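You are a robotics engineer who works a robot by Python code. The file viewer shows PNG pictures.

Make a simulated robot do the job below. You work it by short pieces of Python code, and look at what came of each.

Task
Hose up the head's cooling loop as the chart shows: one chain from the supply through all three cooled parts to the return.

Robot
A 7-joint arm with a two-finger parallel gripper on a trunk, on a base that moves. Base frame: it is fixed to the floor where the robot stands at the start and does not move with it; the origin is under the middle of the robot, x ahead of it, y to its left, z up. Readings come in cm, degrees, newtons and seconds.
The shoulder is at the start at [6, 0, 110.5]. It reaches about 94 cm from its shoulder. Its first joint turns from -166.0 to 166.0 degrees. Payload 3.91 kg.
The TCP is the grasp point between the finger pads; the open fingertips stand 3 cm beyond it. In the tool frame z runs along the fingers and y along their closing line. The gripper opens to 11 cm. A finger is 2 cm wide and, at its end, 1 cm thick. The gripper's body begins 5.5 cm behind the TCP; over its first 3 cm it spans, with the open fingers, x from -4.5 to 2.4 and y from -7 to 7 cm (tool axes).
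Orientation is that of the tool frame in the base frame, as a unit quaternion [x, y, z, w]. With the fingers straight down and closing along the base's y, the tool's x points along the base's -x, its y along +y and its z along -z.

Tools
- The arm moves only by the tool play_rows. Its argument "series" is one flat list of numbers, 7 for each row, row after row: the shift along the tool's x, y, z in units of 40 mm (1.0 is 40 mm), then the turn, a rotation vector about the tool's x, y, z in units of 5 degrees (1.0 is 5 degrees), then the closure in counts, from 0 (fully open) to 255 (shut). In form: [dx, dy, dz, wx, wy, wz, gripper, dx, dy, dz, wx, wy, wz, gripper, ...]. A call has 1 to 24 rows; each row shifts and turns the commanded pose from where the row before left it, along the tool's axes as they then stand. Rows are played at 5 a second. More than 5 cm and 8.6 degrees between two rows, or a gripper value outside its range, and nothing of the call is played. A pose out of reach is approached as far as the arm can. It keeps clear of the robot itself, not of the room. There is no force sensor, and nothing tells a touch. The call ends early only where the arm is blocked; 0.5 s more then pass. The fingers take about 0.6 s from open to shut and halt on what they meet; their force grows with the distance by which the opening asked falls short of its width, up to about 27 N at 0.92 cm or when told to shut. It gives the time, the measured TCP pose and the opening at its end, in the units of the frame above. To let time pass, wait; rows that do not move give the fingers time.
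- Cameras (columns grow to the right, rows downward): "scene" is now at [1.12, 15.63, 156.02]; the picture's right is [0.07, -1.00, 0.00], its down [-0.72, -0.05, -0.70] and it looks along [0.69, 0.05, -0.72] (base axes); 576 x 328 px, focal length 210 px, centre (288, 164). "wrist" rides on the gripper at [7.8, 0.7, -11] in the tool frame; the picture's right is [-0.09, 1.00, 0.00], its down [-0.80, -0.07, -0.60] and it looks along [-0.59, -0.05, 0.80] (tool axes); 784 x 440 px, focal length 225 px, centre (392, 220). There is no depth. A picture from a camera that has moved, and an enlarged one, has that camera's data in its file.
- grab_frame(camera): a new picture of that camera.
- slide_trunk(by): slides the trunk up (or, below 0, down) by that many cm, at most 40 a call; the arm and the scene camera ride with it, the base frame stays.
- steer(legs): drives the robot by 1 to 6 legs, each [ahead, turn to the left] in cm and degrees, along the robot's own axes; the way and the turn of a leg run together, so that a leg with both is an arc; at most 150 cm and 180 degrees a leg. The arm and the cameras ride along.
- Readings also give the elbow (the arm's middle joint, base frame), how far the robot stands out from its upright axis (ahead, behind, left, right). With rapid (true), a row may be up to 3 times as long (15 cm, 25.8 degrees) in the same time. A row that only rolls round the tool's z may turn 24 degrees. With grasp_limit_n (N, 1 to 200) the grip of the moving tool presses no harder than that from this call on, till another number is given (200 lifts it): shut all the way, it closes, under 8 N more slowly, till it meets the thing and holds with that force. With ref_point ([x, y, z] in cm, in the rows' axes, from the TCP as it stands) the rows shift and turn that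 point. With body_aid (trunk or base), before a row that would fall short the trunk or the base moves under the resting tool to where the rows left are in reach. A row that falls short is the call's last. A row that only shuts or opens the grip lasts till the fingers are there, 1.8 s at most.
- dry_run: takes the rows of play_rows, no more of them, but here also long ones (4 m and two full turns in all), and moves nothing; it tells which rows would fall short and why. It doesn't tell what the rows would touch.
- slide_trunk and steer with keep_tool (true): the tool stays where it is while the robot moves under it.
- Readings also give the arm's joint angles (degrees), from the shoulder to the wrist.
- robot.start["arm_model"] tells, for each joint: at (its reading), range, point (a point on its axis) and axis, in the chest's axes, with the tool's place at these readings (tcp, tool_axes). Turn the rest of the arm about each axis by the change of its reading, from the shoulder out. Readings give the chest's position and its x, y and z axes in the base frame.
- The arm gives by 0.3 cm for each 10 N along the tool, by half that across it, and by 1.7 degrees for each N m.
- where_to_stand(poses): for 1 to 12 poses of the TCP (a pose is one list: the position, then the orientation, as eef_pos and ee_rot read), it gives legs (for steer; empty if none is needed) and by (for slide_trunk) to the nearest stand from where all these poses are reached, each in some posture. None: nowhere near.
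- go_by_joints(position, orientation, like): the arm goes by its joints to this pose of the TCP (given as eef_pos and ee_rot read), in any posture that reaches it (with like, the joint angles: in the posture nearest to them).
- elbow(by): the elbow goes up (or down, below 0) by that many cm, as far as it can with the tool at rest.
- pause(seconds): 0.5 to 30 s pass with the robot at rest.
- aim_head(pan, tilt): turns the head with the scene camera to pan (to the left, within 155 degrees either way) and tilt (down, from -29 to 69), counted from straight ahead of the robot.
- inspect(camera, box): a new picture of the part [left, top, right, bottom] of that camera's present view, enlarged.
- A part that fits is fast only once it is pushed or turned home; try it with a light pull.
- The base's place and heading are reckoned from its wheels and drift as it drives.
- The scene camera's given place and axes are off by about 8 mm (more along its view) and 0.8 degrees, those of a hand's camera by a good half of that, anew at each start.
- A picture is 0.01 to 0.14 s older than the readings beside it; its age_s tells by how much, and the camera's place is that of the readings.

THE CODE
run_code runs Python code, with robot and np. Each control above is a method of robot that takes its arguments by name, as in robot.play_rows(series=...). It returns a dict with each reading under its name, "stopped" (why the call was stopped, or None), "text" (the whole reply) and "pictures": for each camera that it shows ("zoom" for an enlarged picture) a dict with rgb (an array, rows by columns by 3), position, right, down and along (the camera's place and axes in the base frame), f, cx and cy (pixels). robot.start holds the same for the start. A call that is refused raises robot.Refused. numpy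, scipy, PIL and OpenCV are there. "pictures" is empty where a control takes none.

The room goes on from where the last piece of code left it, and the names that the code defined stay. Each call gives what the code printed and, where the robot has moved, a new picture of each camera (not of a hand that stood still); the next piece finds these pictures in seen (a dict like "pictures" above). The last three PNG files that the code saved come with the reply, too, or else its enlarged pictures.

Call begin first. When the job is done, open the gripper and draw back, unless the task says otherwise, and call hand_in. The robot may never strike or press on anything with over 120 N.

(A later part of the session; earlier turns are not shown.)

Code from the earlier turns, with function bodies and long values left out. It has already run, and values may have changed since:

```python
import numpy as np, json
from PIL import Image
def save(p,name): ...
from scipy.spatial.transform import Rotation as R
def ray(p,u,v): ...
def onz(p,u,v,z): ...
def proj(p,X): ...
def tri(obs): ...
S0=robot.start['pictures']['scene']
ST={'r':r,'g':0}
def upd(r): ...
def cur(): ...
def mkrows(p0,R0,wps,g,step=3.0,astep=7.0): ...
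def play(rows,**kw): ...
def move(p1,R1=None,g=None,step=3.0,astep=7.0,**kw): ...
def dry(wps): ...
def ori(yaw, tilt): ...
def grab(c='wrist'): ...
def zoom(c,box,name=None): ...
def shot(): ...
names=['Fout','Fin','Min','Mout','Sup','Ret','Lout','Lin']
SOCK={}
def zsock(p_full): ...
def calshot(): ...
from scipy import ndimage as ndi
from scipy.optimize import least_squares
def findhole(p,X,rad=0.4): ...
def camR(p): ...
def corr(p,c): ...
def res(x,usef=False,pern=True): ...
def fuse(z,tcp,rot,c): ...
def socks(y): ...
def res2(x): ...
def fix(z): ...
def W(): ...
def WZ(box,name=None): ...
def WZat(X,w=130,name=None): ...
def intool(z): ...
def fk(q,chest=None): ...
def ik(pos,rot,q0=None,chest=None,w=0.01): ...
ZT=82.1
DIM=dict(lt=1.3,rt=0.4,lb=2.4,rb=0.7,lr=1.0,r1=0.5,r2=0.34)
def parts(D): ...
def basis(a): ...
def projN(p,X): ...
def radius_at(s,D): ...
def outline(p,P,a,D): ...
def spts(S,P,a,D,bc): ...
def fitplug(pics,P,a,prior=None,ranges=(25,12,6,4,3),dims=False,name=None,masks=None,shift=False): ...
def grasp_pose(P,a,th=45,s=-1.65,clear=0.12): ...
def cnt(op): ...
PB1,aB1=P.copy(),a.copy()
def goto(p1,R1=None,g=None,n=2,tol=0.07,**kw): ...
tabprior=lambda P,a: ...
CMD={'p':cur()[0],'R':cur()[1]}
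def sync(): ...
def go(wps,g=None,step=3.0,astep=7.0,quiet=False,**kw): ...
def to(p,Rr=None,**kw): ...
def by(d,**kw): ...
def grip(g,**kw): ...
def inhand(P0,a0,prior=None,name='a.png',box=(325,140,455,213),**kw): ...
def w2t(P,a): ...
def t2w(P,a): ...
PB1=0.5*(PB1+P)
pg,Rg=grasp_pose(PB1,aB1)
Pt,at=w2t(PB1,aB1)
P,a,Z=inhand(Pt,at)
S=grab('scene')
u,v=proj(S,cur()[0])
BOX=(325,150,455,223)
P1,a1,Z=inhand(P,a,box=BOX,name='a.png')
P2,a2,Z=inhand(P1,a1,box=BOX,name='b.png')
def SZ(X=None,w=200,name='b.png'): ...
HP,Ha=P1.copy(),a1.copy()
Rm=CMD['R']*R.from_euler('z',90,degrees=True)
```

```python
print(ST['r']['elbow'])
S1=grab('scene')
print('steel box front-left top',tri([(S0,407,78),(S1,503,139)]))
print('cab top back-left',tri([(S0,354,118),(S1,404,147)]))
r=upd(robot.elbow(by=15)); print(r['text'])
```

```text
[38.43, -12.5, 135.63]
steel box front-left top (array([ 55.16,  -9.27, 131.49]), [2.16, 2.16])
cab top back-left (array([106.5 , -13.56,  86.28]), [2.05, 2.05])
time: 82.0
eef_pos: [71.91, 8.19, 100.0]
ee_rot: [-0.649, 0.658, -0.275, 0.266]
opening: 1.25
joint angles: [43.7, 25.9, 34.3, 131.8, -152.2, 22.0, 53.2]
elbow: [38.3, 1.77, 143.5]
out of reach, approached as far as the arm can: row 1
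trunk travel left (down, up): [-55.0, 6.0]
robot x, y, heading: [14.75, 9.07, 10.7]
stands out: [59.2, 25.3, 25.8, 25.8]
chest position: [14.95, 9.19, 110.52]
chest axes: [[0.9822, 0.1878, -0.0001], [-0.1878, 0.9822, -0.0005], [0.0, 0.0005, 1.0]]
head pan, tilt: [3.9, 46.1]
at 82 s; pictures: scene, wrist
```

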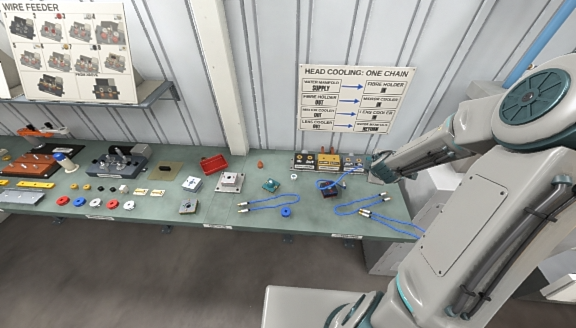

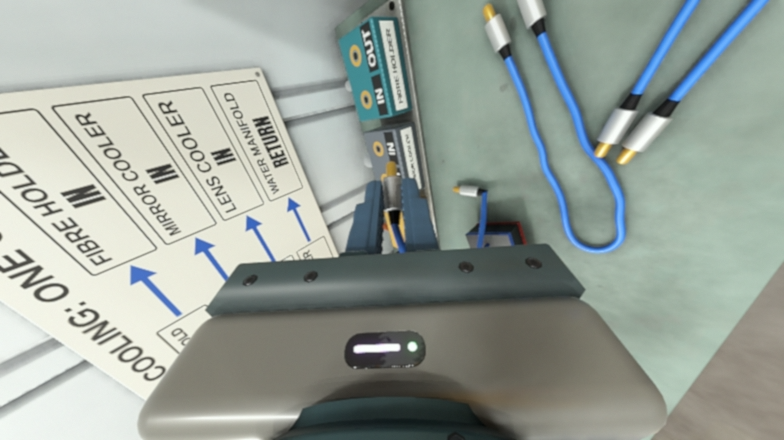

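```python
def ins_rot(a,yaw=10.2):
    t=np.degrees(np.arctan2(a[0],a[2])); R0=ori(yaw,t); v=R0.apply(a)
    ax=np.cross(v,[0,0,-1.]); return R.from_rotvec(ax)*R0
def ins_pose(sock,h,yaw=10.2):
    Ri=ins_rot(Ha,yaw); return SOCK[sock]+[0,0,h+DIM['lt']]-Ri.apply(HP),Ri
p,Ri=ins_pose('Fin',8); print(p)
to([76,5,100],Ri,astep=6)
SZ([76,14,88],150,'b.png')
to(p,Ri,step=2)
P2,a2,Z=inhand(HP,Ha,box=BOX,name='a.png'); print(P2,a2)
SZ([76,14,88],150,'c.png')
```

```text
[87.37  3.98 99.5 ]
at [ 75.94   4.84 100.23] err [-0.06 -0.16  0.23] aerr [-0.12  0.03  0.08] open 1.24 q [63.4, 38.0, 52.4, 121.2, -124.2, 13.2, 92.8]
at [87.31  4.   99.55] err [-0.06  0.02  0.05] aerr [-0.23  0.06  0.03] open 1.24 q [25.2, 39.2, 7.0, 97.8, -109.4, -9.8, 92.1]
[0.53 0.01 3.8 ] [ 0.68 -0.    0.73]
at 88 s; pictures: scene, wrist, b.png, a.png, c.png
```

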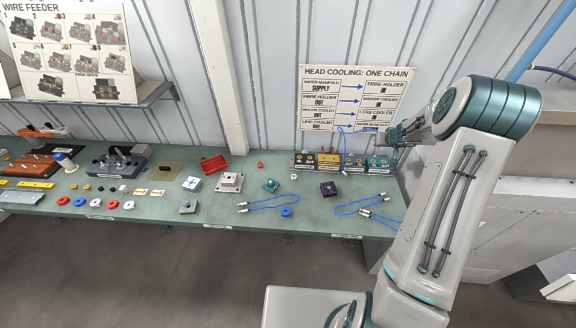

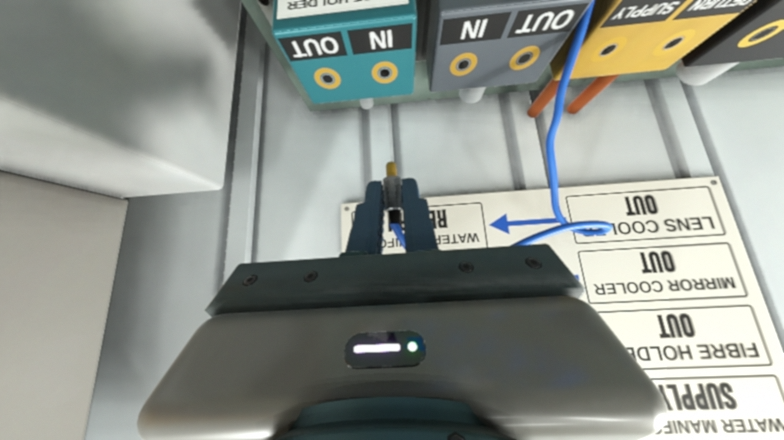

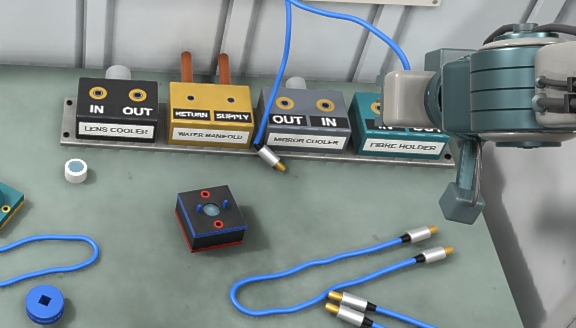

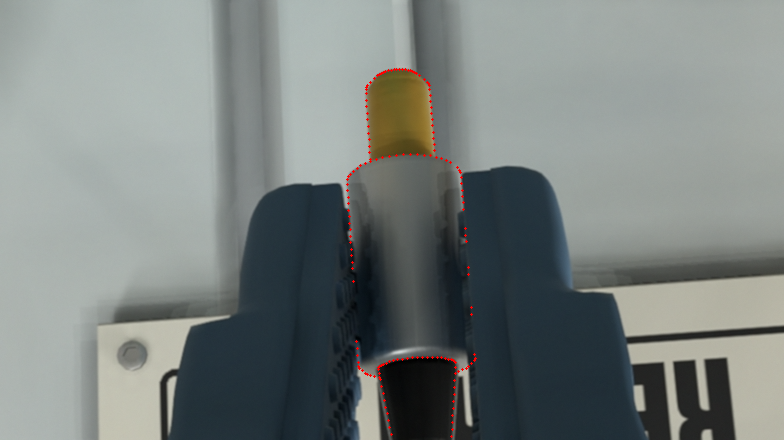

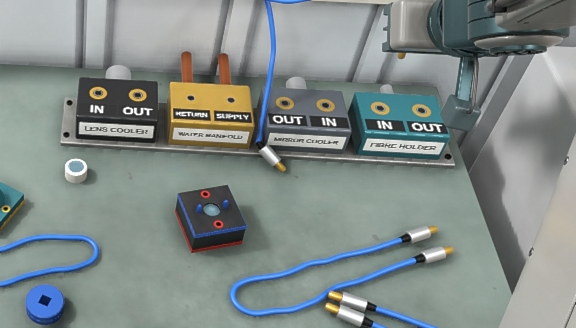

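```python
def locate(verbose=True,use=None):
    Wf=W(); obs=[]
    for n in (use or names):
        d=(SOCK[n]-Wf['position'])@Wf['along']
        u,v=proj(Wf,SOCK[n])
        if d>3 and 60<u<724 and 10<v<240 and n not in FULL:
            z=WZ([int(np.clip(u-65,0,654)),int(max(0,v-37)),int(np.clip(u-65,0,654))+130,int(max(0,v-37))+73])
            b=findhole(z,SOCK[n])
            if b is not None and b[1][0]>0.37 and b[1][1]<0.48: obs.append((n,intool(z),b[0]))
    p,Rr=cur()
    def f(x):
        R2=R.from_rotvec(np.radians(x[3:]))*Rr; out=[]
        for n,z,uv in obs: out+=list((proj(z,R2.inv().apply(SOCK[n]-p-x[:3]))-uv)/0.5)
        return np.r_[out,x[:3]/0.08,x[3:]/0.15]
    s=least_squares(f,np.zeros(6))
    if verbose: print('holes',[o[0] for o in obs],'dx',s.x,'res',np.abs(s.fun[:-6]).max()*.5 if obs else None)
    return p+s.x[:3],R.from_rotvec(np.radians(s.x[3:]))*Rr
FULL=set()
def offset(sock):
    p,Rr=locate(); tip=p+Rr.apply(HP+Ha*DIM['lt']); d=tip-SOCK[sock]
    print('tip-socket',d,'axis',np.degrees(Rr.apply(Ha)[:2])); return d,Rr.apply(Ha)
HP=np.array([0.53,0.01,3.78]); Ha=np.array([0.675,0,0.738]); Ha/=np.linalg.norm(Ha)
p,Ri=ins_pose('Fin',1.5); to(p,Ri,step=1.5)
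d,ax=offset('Fin')
Z=WZ([325,125,455,198],'a.png')
SZ([84,10,90],110,'b.png')
```

```text
at [87.25  4.01 93.18] err [-0.08  0.02  0.18] aerr [-0.19  0.17  0.07] open 1.24 q [46.2, 52.4, 37.0, 98.0, -112.4, 9.1, 78.5]
holes ['Fout', 'Fin', 'Min', 'Mout', 'Sup', 'Ret'] dx [ 0.02 -0.04 -0.03 -0.04 -0.01  0.01] res 0.5175108836161826
tip-socket [-0.08 -0.03  1.64] axis [-0.17 -0.23]
at 89 s; pictures: scene, wrist, a.png, b.png
```

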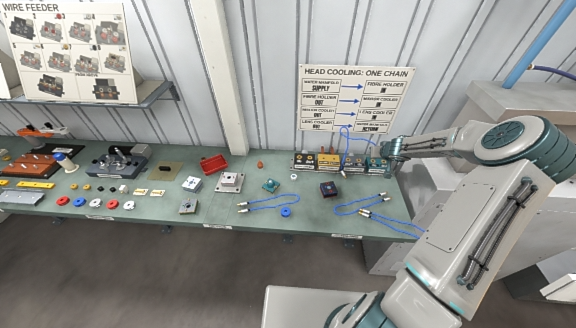

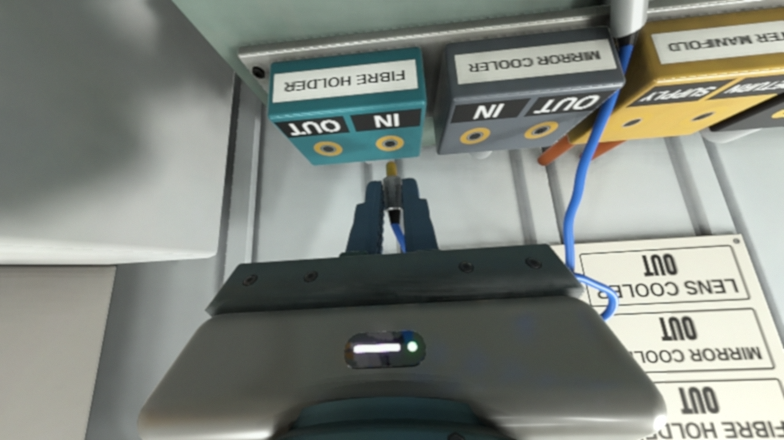

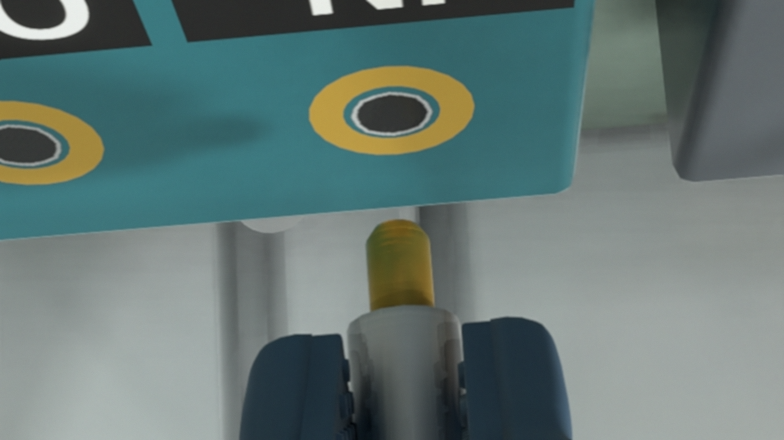

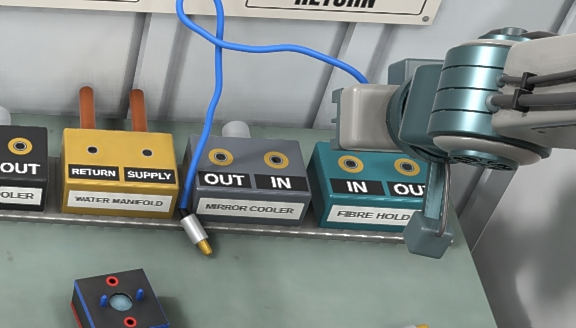

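```python
by([-d[0],-d[1],0.35-d[2]],step=0.4)
d,ax=offset('Fin')
Z=WZ([325,125,455,198],'a.png')
```

```text
at [87.31  4.14 91.77] err [-0.11  0.12  0.06] aerr [-0.31  0.27  0.04] open 1.24 q [47.8, 55.2, 39.7, 97.8, -116.0, 11.5, 79.7]
holes ['Fout', 'Min', 'Mout', 'Sup', 'Ret'] dx [ 0.   -0.09  0.04  0.03  0.    0.06] res 0.516835037371493
tip-socket [-0.04  0.04  0.3 ] axis [-0.27 -0.28]
at 90 s; pictures: scene, wrist, a.png
```

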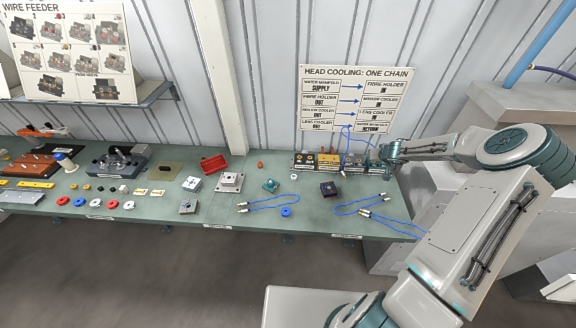

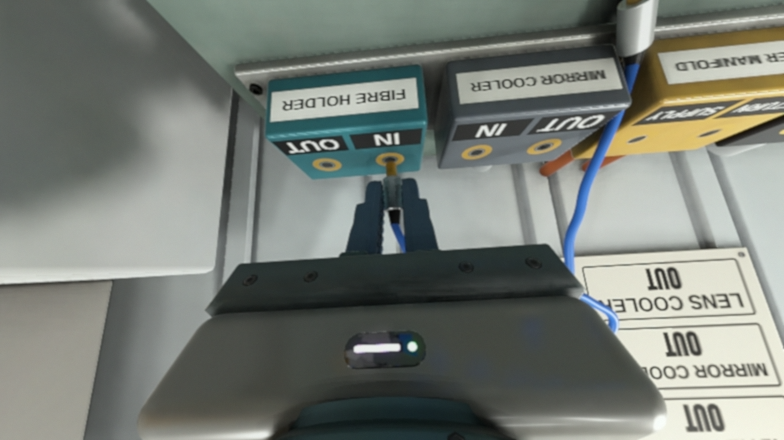

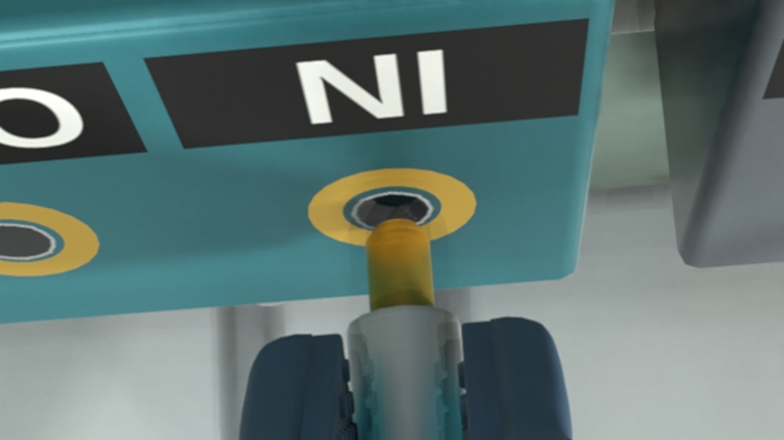

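```python
by([-d[0],-d[1],0],quiet=True)
by([0,0,-0.8],step=0.15)
d,ax=offset('Fin')
P2,a2,Z=inhand(HP,Ha,box=(325,135,455,208),name='a.png',ranges=(6,4,3)); print(P2,a2); save(Z,'a.png')
```

```text
at [87.43  3.97 91.24] err [-0.03 -0.01  0.33] aerr [-0.18  0.07  0.07] open 1.24 q [48.7, 56.7, 41.1, 97.7, -118.1, 12.6, 80.2]
holes ['Fout', 'Min', 'Mout'] dx [-0.13  0.04 -0.04 -0.06  0.03  0.04] res 0.12621959292670226
tip-socket [-0.05  0.   -0.31] axis [-0.09 -0.24]
[0.51 0.   3.94] [ 0.73 -0.01  0.68]
at 92 s; pictures: scene, wrist, a.png
```

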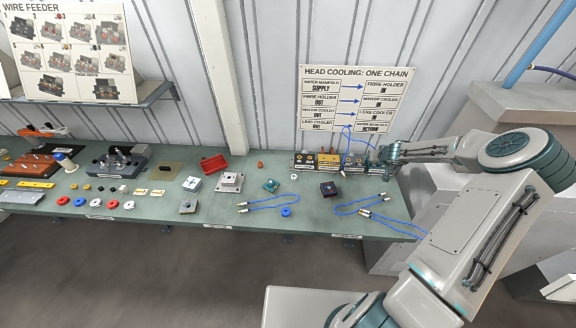

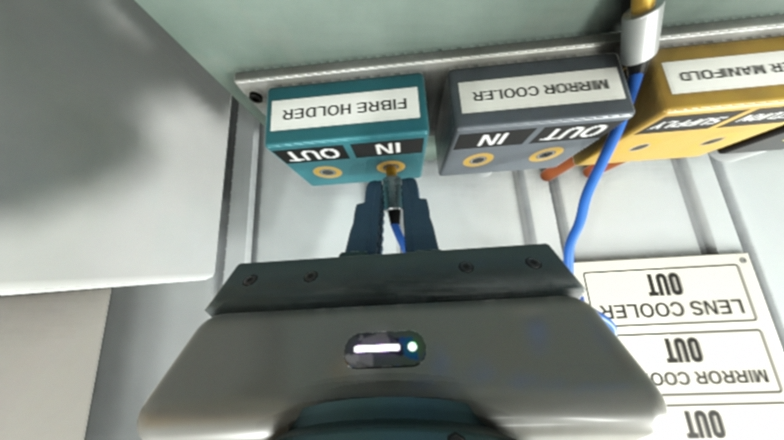

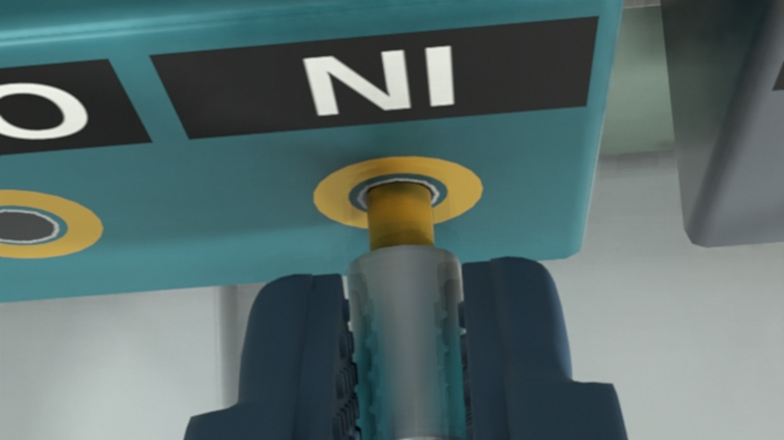

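```python
ims=[]
for i in range(3):
    by([0,0,-0.35],step=0.12)
    d,ax=offset('Fin'); ims.append(WZ([325,150,455,223])['rgb'][:,200:600])
Image.fromarray(np.hstack(ims)).save('a.png')
```

```text
at [87.28  3.95 90.8 ] err [-0.18 -0.03  0.24] aerr [-0.21 -0.08  0.18] open 1.24 q [49.1, 57.4, 41.7, 97.7, -119.0, 13.1, 80.5]
holes ['Fout', 'Min', 'Mout'] dx [ 0.    0.05  0.06 -0.01 -0.01 -0.04] res 0.15393098585320786
tip-socket [-0.04  0.   -0.64] axis [ 0.1  -0.22]
at [87.27  3.9  90.75] err [-0.19 -0.08  0.54] aerr [-0.3  -0.2   0.14] open 1.24 q [49.5, 57.9, 42.3, 97.7, -119.8, 13.6, 80.8]
holes ['Fout', 'Min', 'Mout'] dx [-0.    0.11  0.04  0.09  0.01 -0.05] res 0.133798599917327
tip-socket [-0.05  0.   -0.71] axis [ 0.19 -0.22]
at [87.28  3.95 90.65] err [-0.18 -0.03  0.79] aerr [-0.29 -0.35  0.14] open 1.24 q [50.0, 58.5, 43.1, 97.7, -121.0, 14.2, 81.2]
holes ['Fout', 'Min', 'Mout'] dx [-0.02  0.06  0.01  0.    0.   -0.06] res 0.19657018256748415
tip-socket [-0.05  0.   -0.83] axis [ 0.35 -0.29]
at 94 s; pictures: scene, wrist, a.png
```

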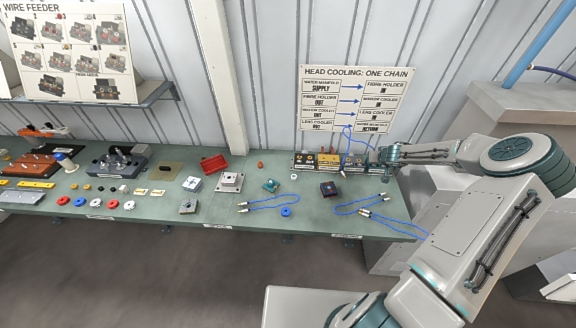

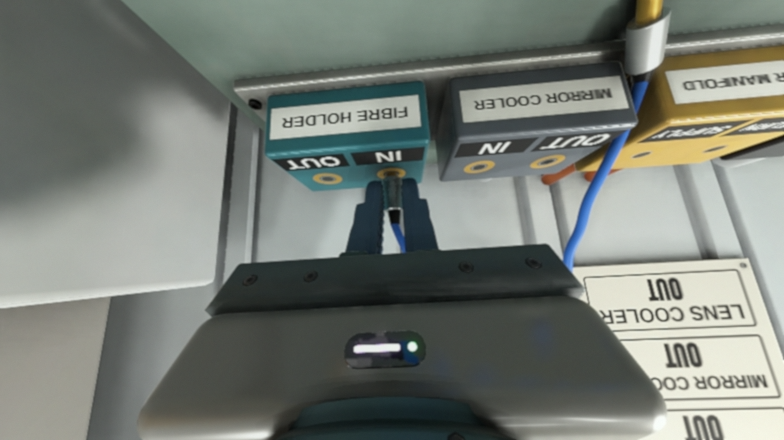

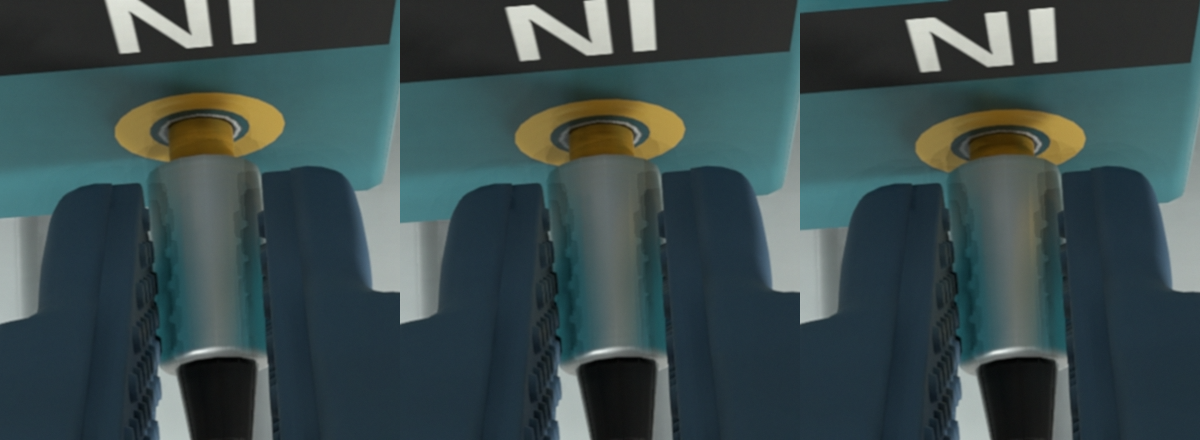

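```python
ims=[]
for i in range(3):
    by([0,0,-0.25],step=0.12)
    d,ax=offset('Fin'); ims.append(WZ([325,150,455,223])['rgb'][:,200:600])
    if d[2]<-1.15: break
Image.fromarray(np.hstack(ims)).save('a.png')
```

```text
at [87.25  3.98 90.2 ] err [-0.21  0.    0.59] aerr [-0.25 -0.34  0.04] open 1.24 q [50.2, 59.2, 43.4, 97.6, -121.6, 14.6, 81.3]
holes ['Fout', 'Min'] dx [ 0.01  0.02  0.03  0.05  0.   -0.01] res 0.03935660862379109
tip-socket [-0.05 -0.   -1.26] axis [ 0.34 -0.2 ]
at 95 s; pictures: scene, wrist, a.png
```

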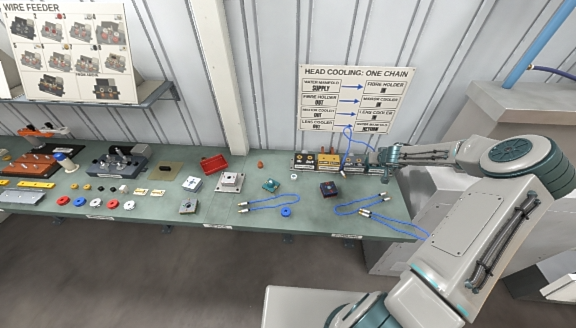

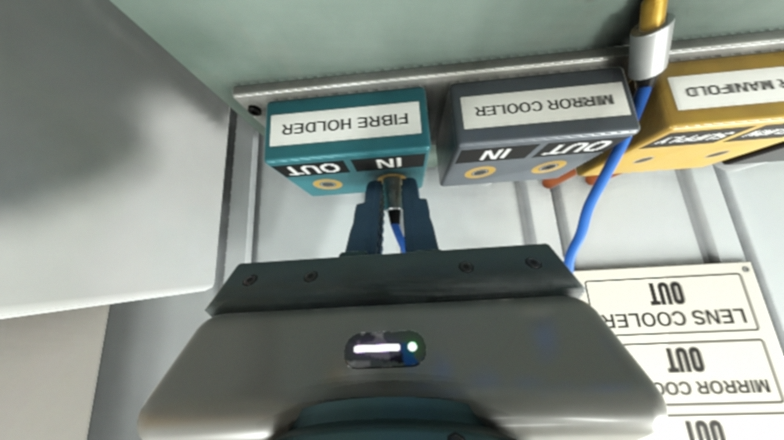

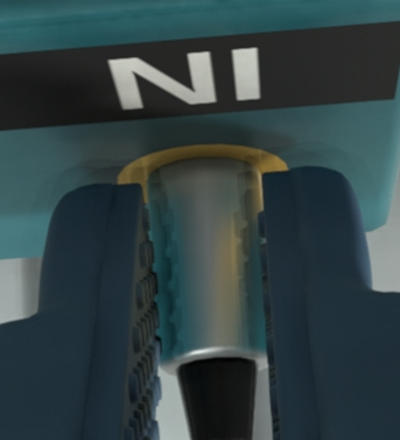

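```python
by([0,0,-0.15],step=0.12); d,ax=offset('Fin')
by([-0.1,0,0.7],step=0.15); d,ax=offset('Fin')
by([0,0,0.25],step=0.12); d,ax=offset('Fin')
Z=WZ(BOX,'a.png')
```

```text
at [87.24  3.98 90.2 ] err [-0.22  0.    0.74] aerr [-0.17 -0.55  0.18] open 1.24 q [50.4, 59.3, 43.6, 97.6, -121.9, 14.7, 81.4]
holes ['Fout', 'Min', 'Mout'] dx [ 0.01  0.02  0.02  0.03 -0.   -0.12] res 0.2512364283232955
tip-socket [-0.04 -0.   -1.26] axis [ 0.55 -0.14]
at [87.27  3.97 90.22] err [-0.09 -0.01  0.06] aerr [-0.21 -0.08  0.18] open 1.24 q [49.8, 58.6, 42.7, 97.6, -120.3, 13.9, 80.7]
holes ['Fout', 'Min', 'Mout'] dx [ 0.01  0.02  0.02  0.09  0.01 -0.07] res 0.10843546462595555
tip-socket [-0.05 -0.   -1.26] axis [ 0.07 -0.12]
at [87.29  3.97 90.23] err [-0.07 -0.01 -0.18] aerr [-0.2   0.28  0.08] open 1.24 q [49.4, 58.2, 42.1, 97.6, -119.4, 13.5, 80.3]
holes ['Fout', 'Min'] dx [ 0.01  0.03  0.02  0.   -0.    0.01] res 0.009650647313293348
tip-socket [-0.06 -0.   -1.26] axis [-0.27 -0.2 ]
at 98 s; pictures: scene, wrist, a.png
```

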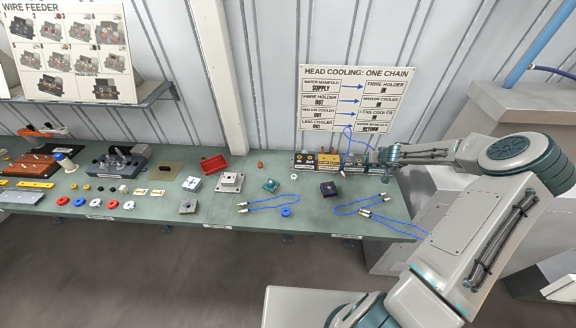

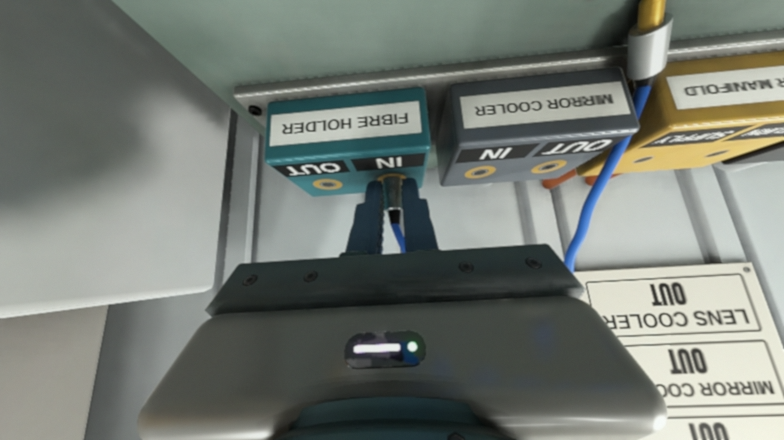

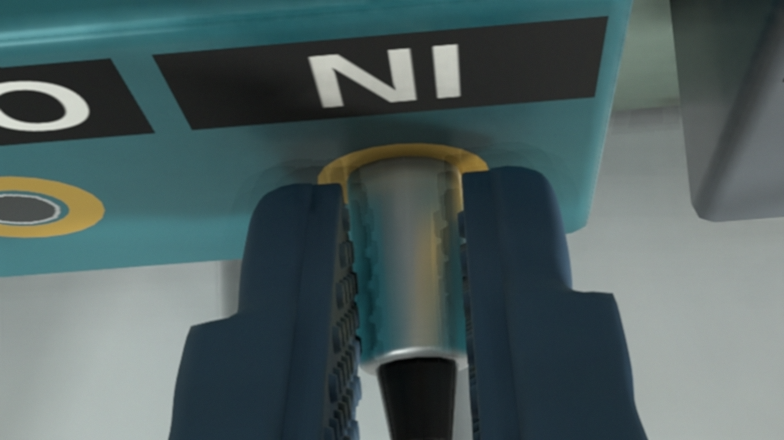

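```python
by([0,0,-0.25],quiet=True); grip(cnt(3.2)); FULL.add('Fin')
by(CMD['R'].apply([0,0,-7]),step=1.5)
Wa=W()
to([72,6,101],ori(10,25),step=2)
Wb=W()
SZ([80,14,92],150,'b.png')
Za=WZat([79,16,83],200,'a.png')
```

```text
opening 3.23
at [82.6   3.22 95.48] err [-0.11  0.08  0.15] aerr [-0.2   0.28  0.08] open 3.23 q [56.0, 49.1, 45.8, 107.9, -119.3, 13.0, 82.7]
at [ 71.9    6.08 101.09] err [-0.1   0.08  0.09] aerr [-0.33  0.16 -0.08] open 3.23 q [-0.3, 23.3, -22.1, 118.5, -133.8, -21.8, 121.8]
at 102 s; pictures: scene, wrist, b.png, a.png
```

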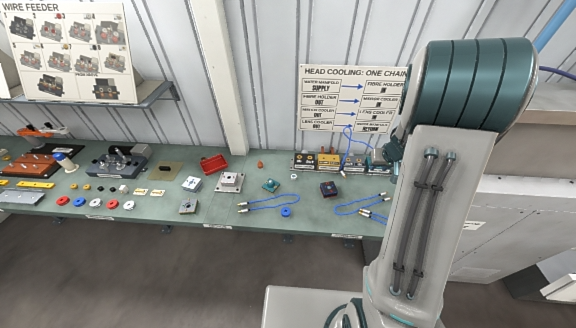

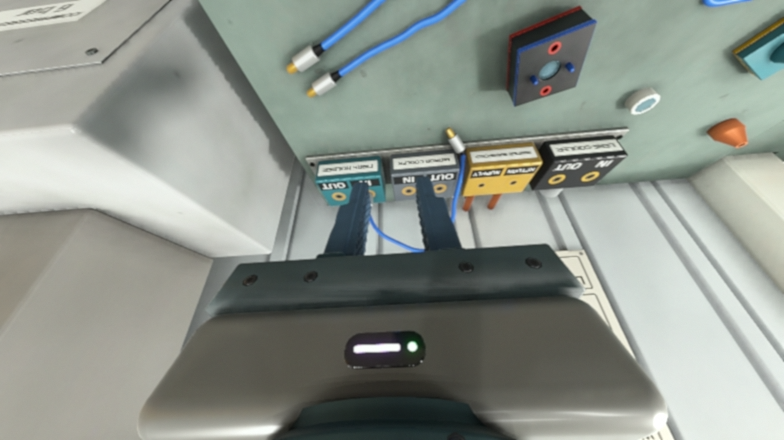

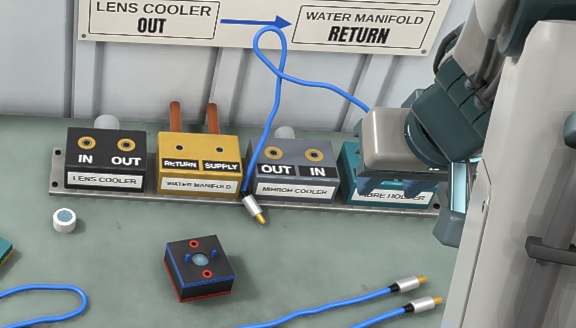

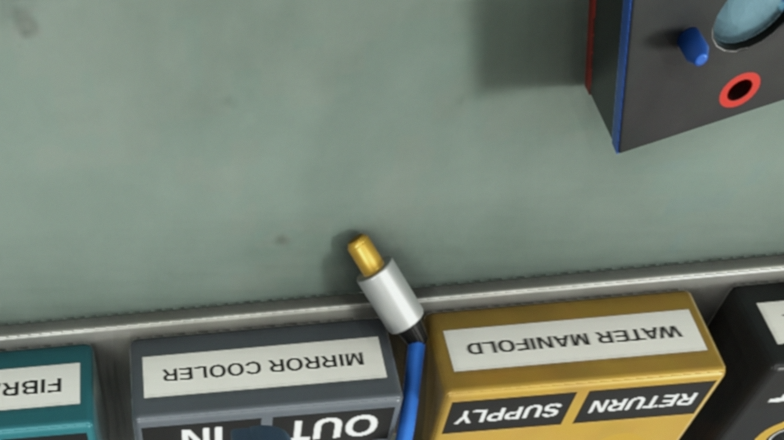

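```python
Za=WZat([80,17,83.5],130)
to([76,10,96],ori(55,25),step=2)
Wc=W()
Zb=WZat([80,17,83.5],130)
Image.fromarray(np.vstack([Za['rgb'],Zb['rgb']])).save('a.png')
save(Wa,'b.png')
```

```text
at [75.85 10.03 96.13] err [-0.15  0.03  0.13] aerr [-0.31  0.12 -0.05] open 3.23 q [14.7, 35.8, -5.6, 104.4, -135.0, -36.8, 80.8]
at 104 s; pictures: scene, wrist, a.png, b.png
```

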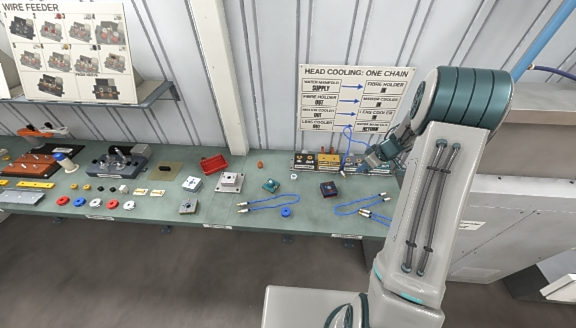

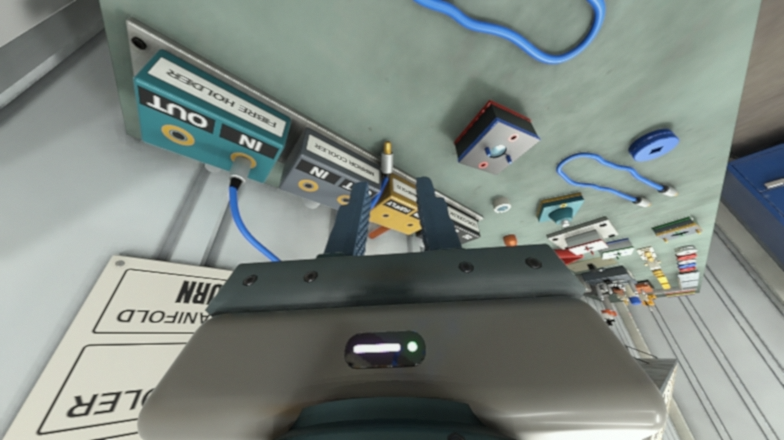

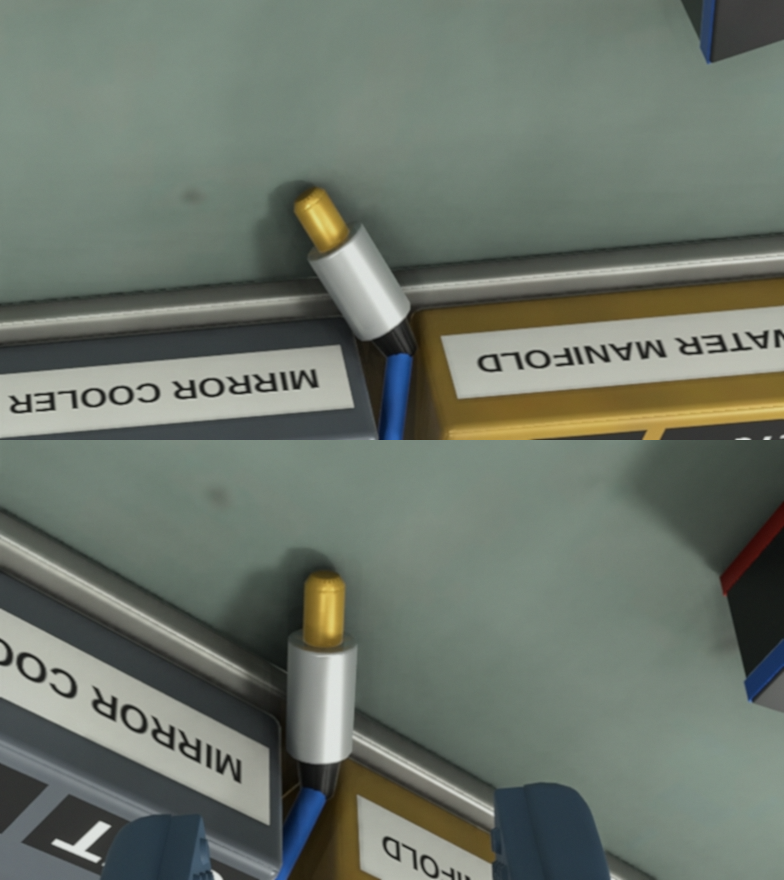

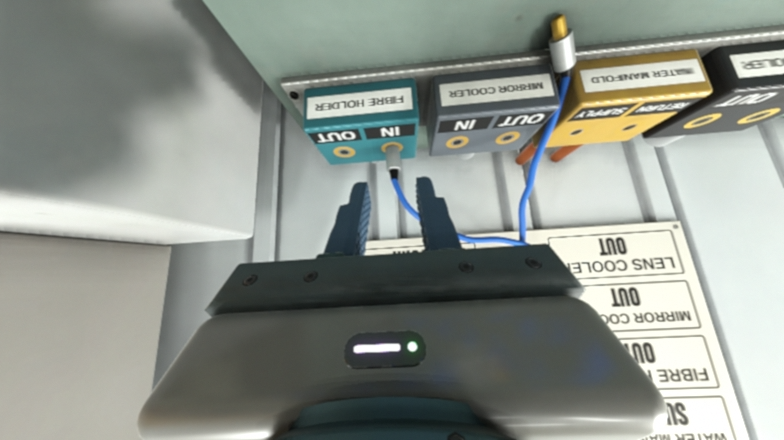

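```python
t,e=tri([(Za,310,200),(Zb,324,140)]); b,e2=tri([(Za,400,348),(Zb,316,353)]); print(t,e,b,e2,np.linalg.norm(t-b))
a=(t-b)/np.linalg.norm(t-b)
P,a,_=fitplug([Za,Zb],t-a*1.25,a,shift=True,name='a.png'); print(P,a,np.degrees(np.arctan2(a[1],a[0])),np.degrees(np.arcsin(a[2])))
PB2,aB2=P.copy(),a.copy()
def bluepts(p):
    im=np.asarray(p['rgb']).astype(int); m=(im[...,2]>im[...,0]+70)&(im[...,2]>im[...,1]+35)&(im[...,2]>120)
    return m
# hose path from Wa against Wb
mb=ndi.distance_transform_edt(~bluepts(Wb))
for uv in [(563,90),(553,120),(540,150),(529,185),(523,215)]:
    o,d=ray(Wa,*uv); ts=np.arange(8,30,0.1); X=o+ts[:,None]*d; q=projN(Wb,X); ok=(q[:,0]>0)&(q[:,0]<783)&(q[:,1]>0)&(q[:,1]<439)
    v=np.where(ok,mb[np.clip(q[:,1].astype(int),0,439),np.clip(q[:,0].astype(int),0,783)],99); print(uv,X[v<=v.min()+.01].mean(0),v.min())
print('plate edge',tri([(Wa,283,79),(Wc,127,20)]),'block corner',tri([(Wa,305,117),(Wc,137,80)]))
```

```text
[80.2  15.18 82.49] [0.07, 0.07] [82.87 17.98 84.39] [0.06, 0.06] 4.309272013912334
[80.99 15.98 82.98] [-0.67 -0.7  -0.27] -133.7216063360918 -15.461533476661659
(563, 90) [83.41 17.94 85.29] 0.0
(553, 120) [84.7  17.77 87.13] 0.0
(540, 150) [86.16 17.35 89.11] 0.0
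(529, 185) [87.6  16.83 91.88] 0.0
(523, 215) [86.37 14.73 94.97] 11.40175425099138
plate edge (array([88.7 , -5.91, 80.28]), [0.11, 0.11]) block corner (array([92.54, -4.6 , 81.7 ]), [0.12, 0.12])
at 104 s; pictures: a.png
```

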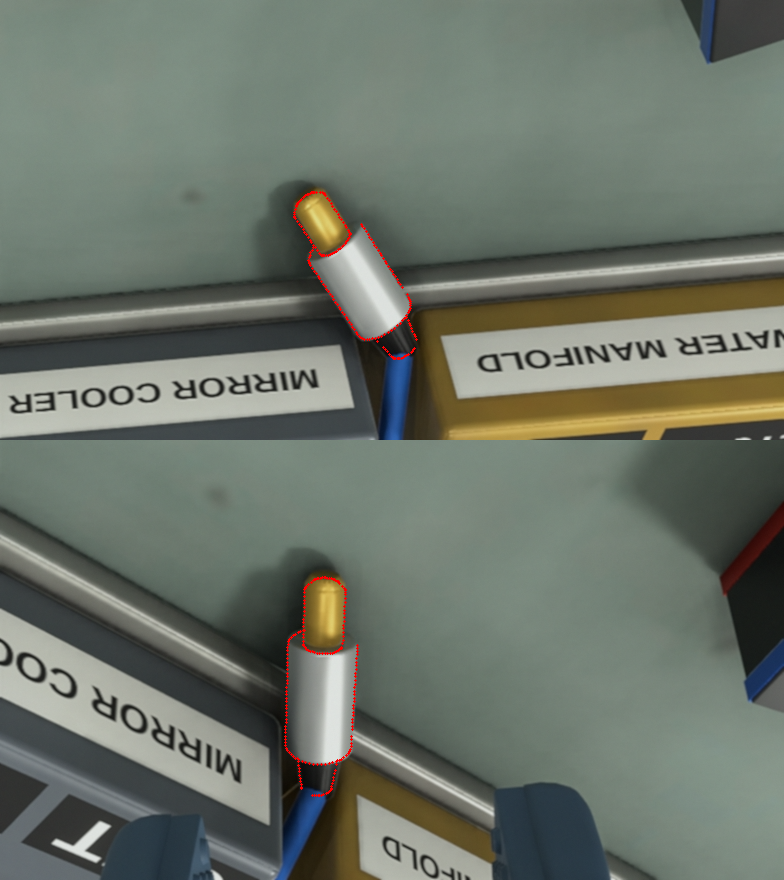

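```python
N=np.array([np.cos(np.radians(10.16)),np.sin(np.radians(10.16)),0]); L=np.array([-N[1],N[0],0])
def bench(X): 
    d=np.array(X)-SOCK['Fout']; return np.array([d@N,d@L,X[2]])
def unbench(n,l,z):
    X=SOCK['Fout']+N*n+L*l; X[2]=z; return X
def onn(p,u,v,n):
    o,d=ray(p,u,v); t=(n-(o-SOCK['Fout'])@N)/(d@N); return o+t*d
e=onz(Za,600,248,ZT); print('plate front',bench(e)); n0=bench(e)[0]
print('plate top',bench(onn(Za,600,270,n0)))
for zz in [82.6,82.7,82.9]: print('block base',bench(onz(Za,600,295,zz)))
print('block top front',bench(onz(Za,600,424,87.1)))
P,a,_=fitplug([Za,Zb],t-(t-b)/4.31*1.15,(t-b),shift=True,name='a.png',ranges=(12,12,8,8,6,4,3),prior=lambda P,a:np.array([(a[2]+0.40)/0.03])); print(P,a,bench(P),bench(P-2.4*a))
```

```text
plate front [-4.57 24.42 82.1 ]
plate top [-4.57 24.24 82.83]
block base [-3.53 24.62 82.6 ]
block base [-3.63 24.56 82.7 ]
block base [-3.83 24.45 82.9 ]
block top front [-4.03 23.33 87.1 ]
[81.12 16.11 82.81] [-0.65 -0.69 -0.32] [-6.14 17.8  82.81] [-4.3  19.14 83.57]
at 104 s; pictures: a.png
```

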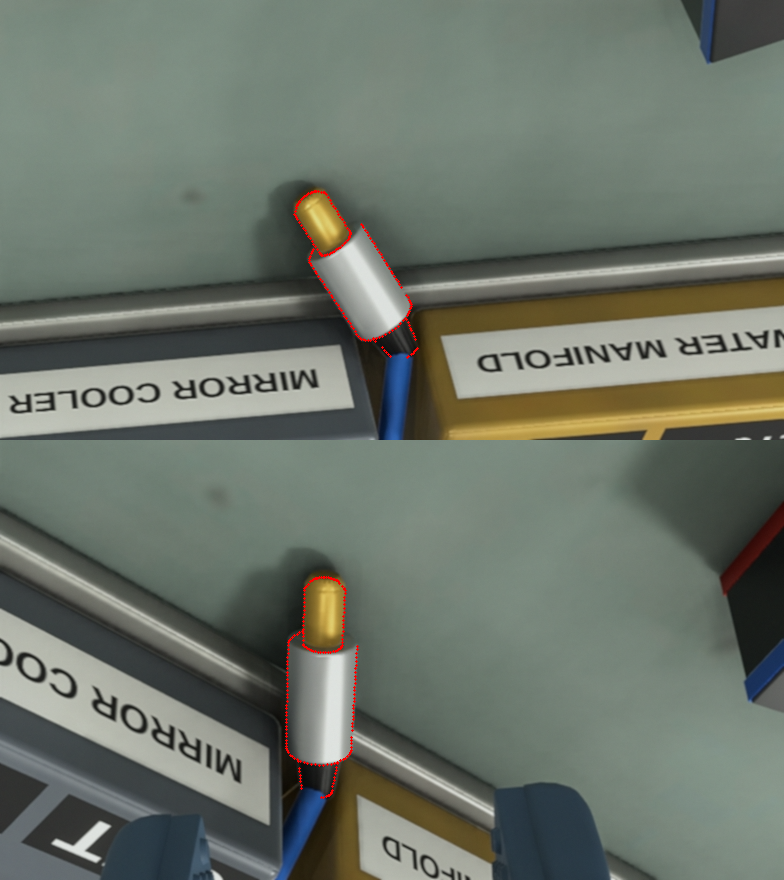

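```python
PB2,aB2=P.copy(),a.copy()
def gbj(p,Rr,like):
    r=upd(robot.go_by_joints(position=[float(x) for x in p],orientation=[float(x) for x in Rr.as_quat()],like=[float(x) for x in like]))
    CMD['p'],CMD['R']=np.array(p,float),Rr
    print('gbj',r['stopped'],r['eef_pos'],r['joint angles'],np.degrees((cur()[1]*Rr.inv()).as_rotvec())); 
    if r['stopped']: sync(); raise RuntimeError(r['text'])
to([64,12,108],ori(38,18))
q,e,el=ik(np.array([66,13,106.]),ori(38,18),[15,25,5,110,20,30,-40]); print(q,e)
gbj([66,13,106],ori(38,18),q)
Rg=ori(38,18); pg=PB2+0.1*aB2+Rg.apply([0,0,0.35-3])
grip(cnt(2.6))
to(pg+Rg.apply([0,0,-10]),Rg)
to(pg+Rg.apply([0,0,-2.5]),Rg,step=1.5)
Pt,at=w2t(PB2,aB2); print('expected',Pt,at)
P,a,Z=inhand(Pt,at,box=(325,130,455,203)); print('free fit',P,a,t2w(P,a))
```

```text
at [ 63.87  11.83 108.  ] err [-0.13 -0.17  0.  ] aerr [-0.26 -0.08 -0.47] open 3.23 q [-5.3, 8.7, -21.2, 122.6, -155.5, -38.2, 120.0]
[ 12.33  12.89   0.   120.35  20.37  34.38 -55.14] 1.2943757971066823e-12
gbj None [65.97, 13.0, 106.02] [12.9, 12.9, 0.5, 120.3, 19.7, 34.5, -54.5] [-0.16  0.18 -0.07]
opening 2.63
at [78.04 13.57 94.9 ] err [ 0.07 -0.06  0.09] aerr [-0.1  -0.04  0.03] open 2.63 q [13.0, 38.0, 2.1, 100.8, 20.7, 28.6, -55.8]
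at [79.82 15.08 87.62] err [ 0.02  0.02 -0.06] aerr [-0.1  -0.04  0.03] open 2.63 q [11.9, 47.5, 2.8, 97.0, 23.1, 22.6, -57.9]
expected [-0.09  0.02  5.08] [ 0.99 -0.14  0.01]
free fit [0.09 0.05 4.64] [ 0.99 -0.12 -0.08] (array([80.85, 15.94, 83.18]), array([-0.69, -0.69, -0.23]))
at 114 s; pictures: scene, wrist, a.png
```

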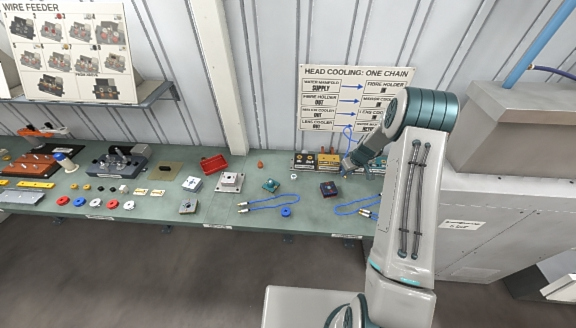

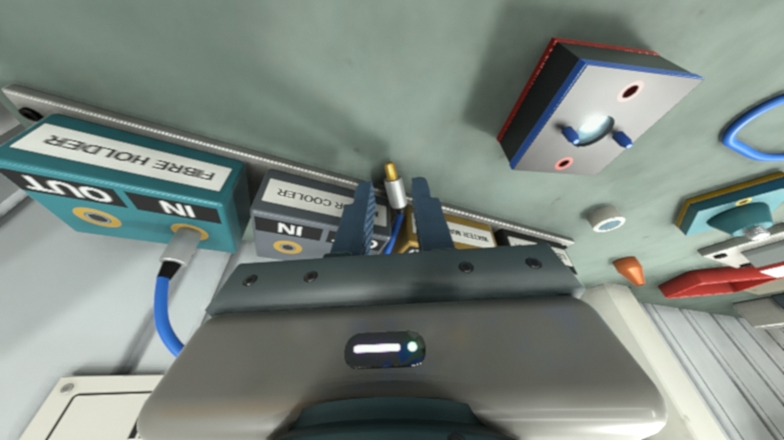

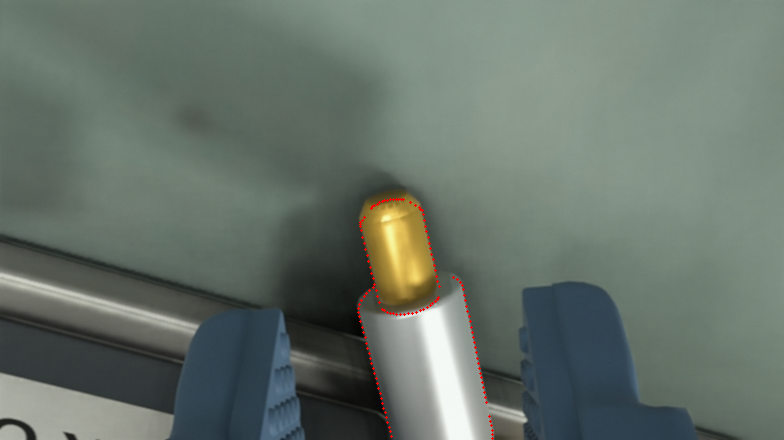

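```python
to(pg+Rg.apply([0,0.05,-0.1]),Rg,step=0.5)
WZ(BOX,'a.png')
grip(cnt(1.7)); grip(255)
by(-N*2+[0,0,2.5],step=1.0)
Z=WZ(BOX,'b.png')
SZ([80,14,92],150,'c.png')
```

```text
at [80.26 15.55 85.5 ] err [-0.09 -0.01  0.1 ] aerr [-0.19 -0.08 -0.1 ] open 2.63 q [11.6, 50.5, 3.2, 95.3, 23.2, 21.2, -57.7]
opening 1.75
opening 1.29
at [78.37 15.2  87.88] err [-0.01 -0.   -0.02] aerr [-0.19 -0.08 -0.1 ] open 1.3 q [12.4, 45.8, 3.7, 100.4, 23.1, 20.8, -57.9]
at 118 s; pictures: scene, wrist, a.png, b.png, c.png
```

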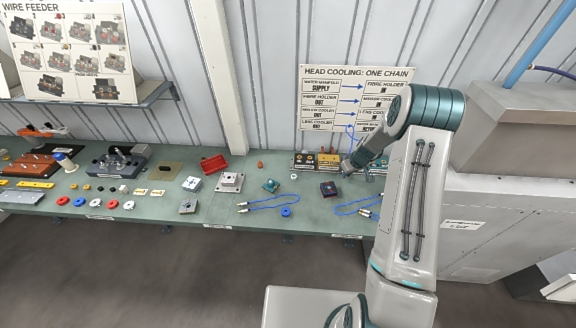

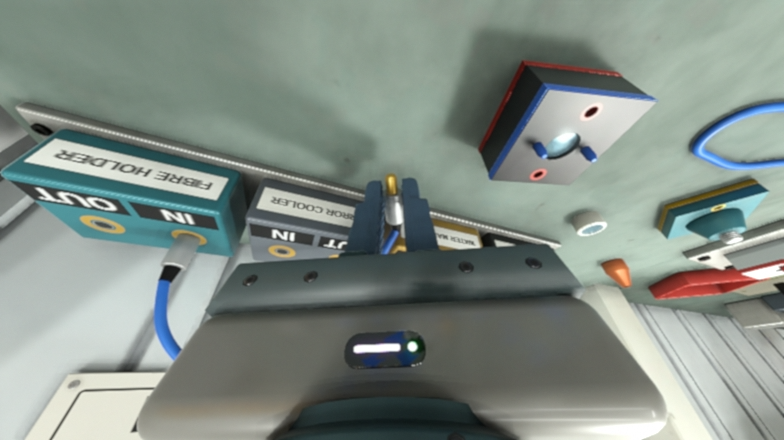

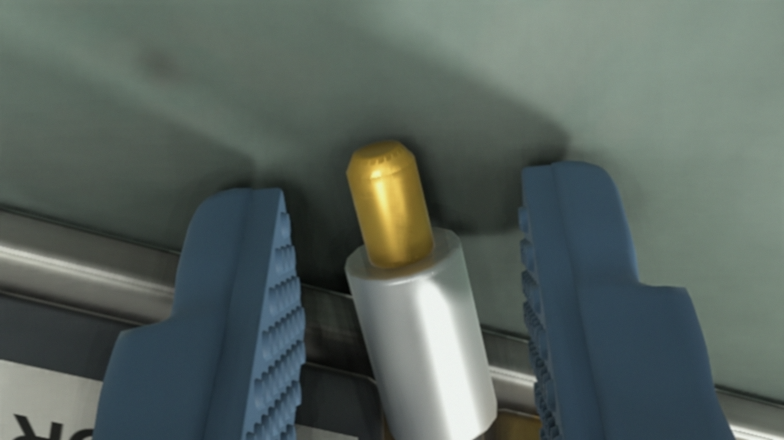

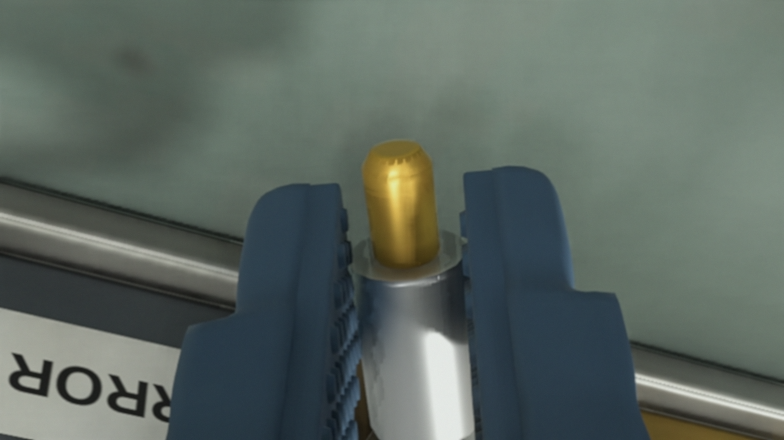

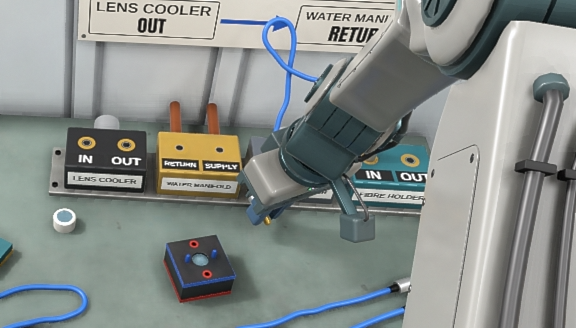

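```python
P,a,Z=inhand([0.0,0,2.45],[0.99,0,0.1],box=(325,160,455,233),ranges=(25,15,10,6,4,3)); print(P,a)
HP,Ha=P,a
to([72,12,91],ori(20,10),step=2)
to([60,12,89],ori(10,0),step=2)
SZ([72,14,90],180,'c.png')
```

```text
[-0.26 -0.01  2.91] [ 1.    0.01 -0.1 ]
at [71.9  12.05 90.97] err [-0.1   0.05 -0.03] aerr [ 0.23 -0.09  0.02] open 1.3 q [2.5, 37.3, -9.9, 110.7, 23.2, 24.5, -39.6]
at [59.96 11.98 88.88] err [-0.04 -0.02 -0.12] aerr [ 0.12 -0.1   0.1 ] open 1.3 q [-5.8, 32.8, -16.7, 127.5, 24.3, 22.6, -30.1]
at 121 s; pictures: scene, wrist, a.png, c.png
```

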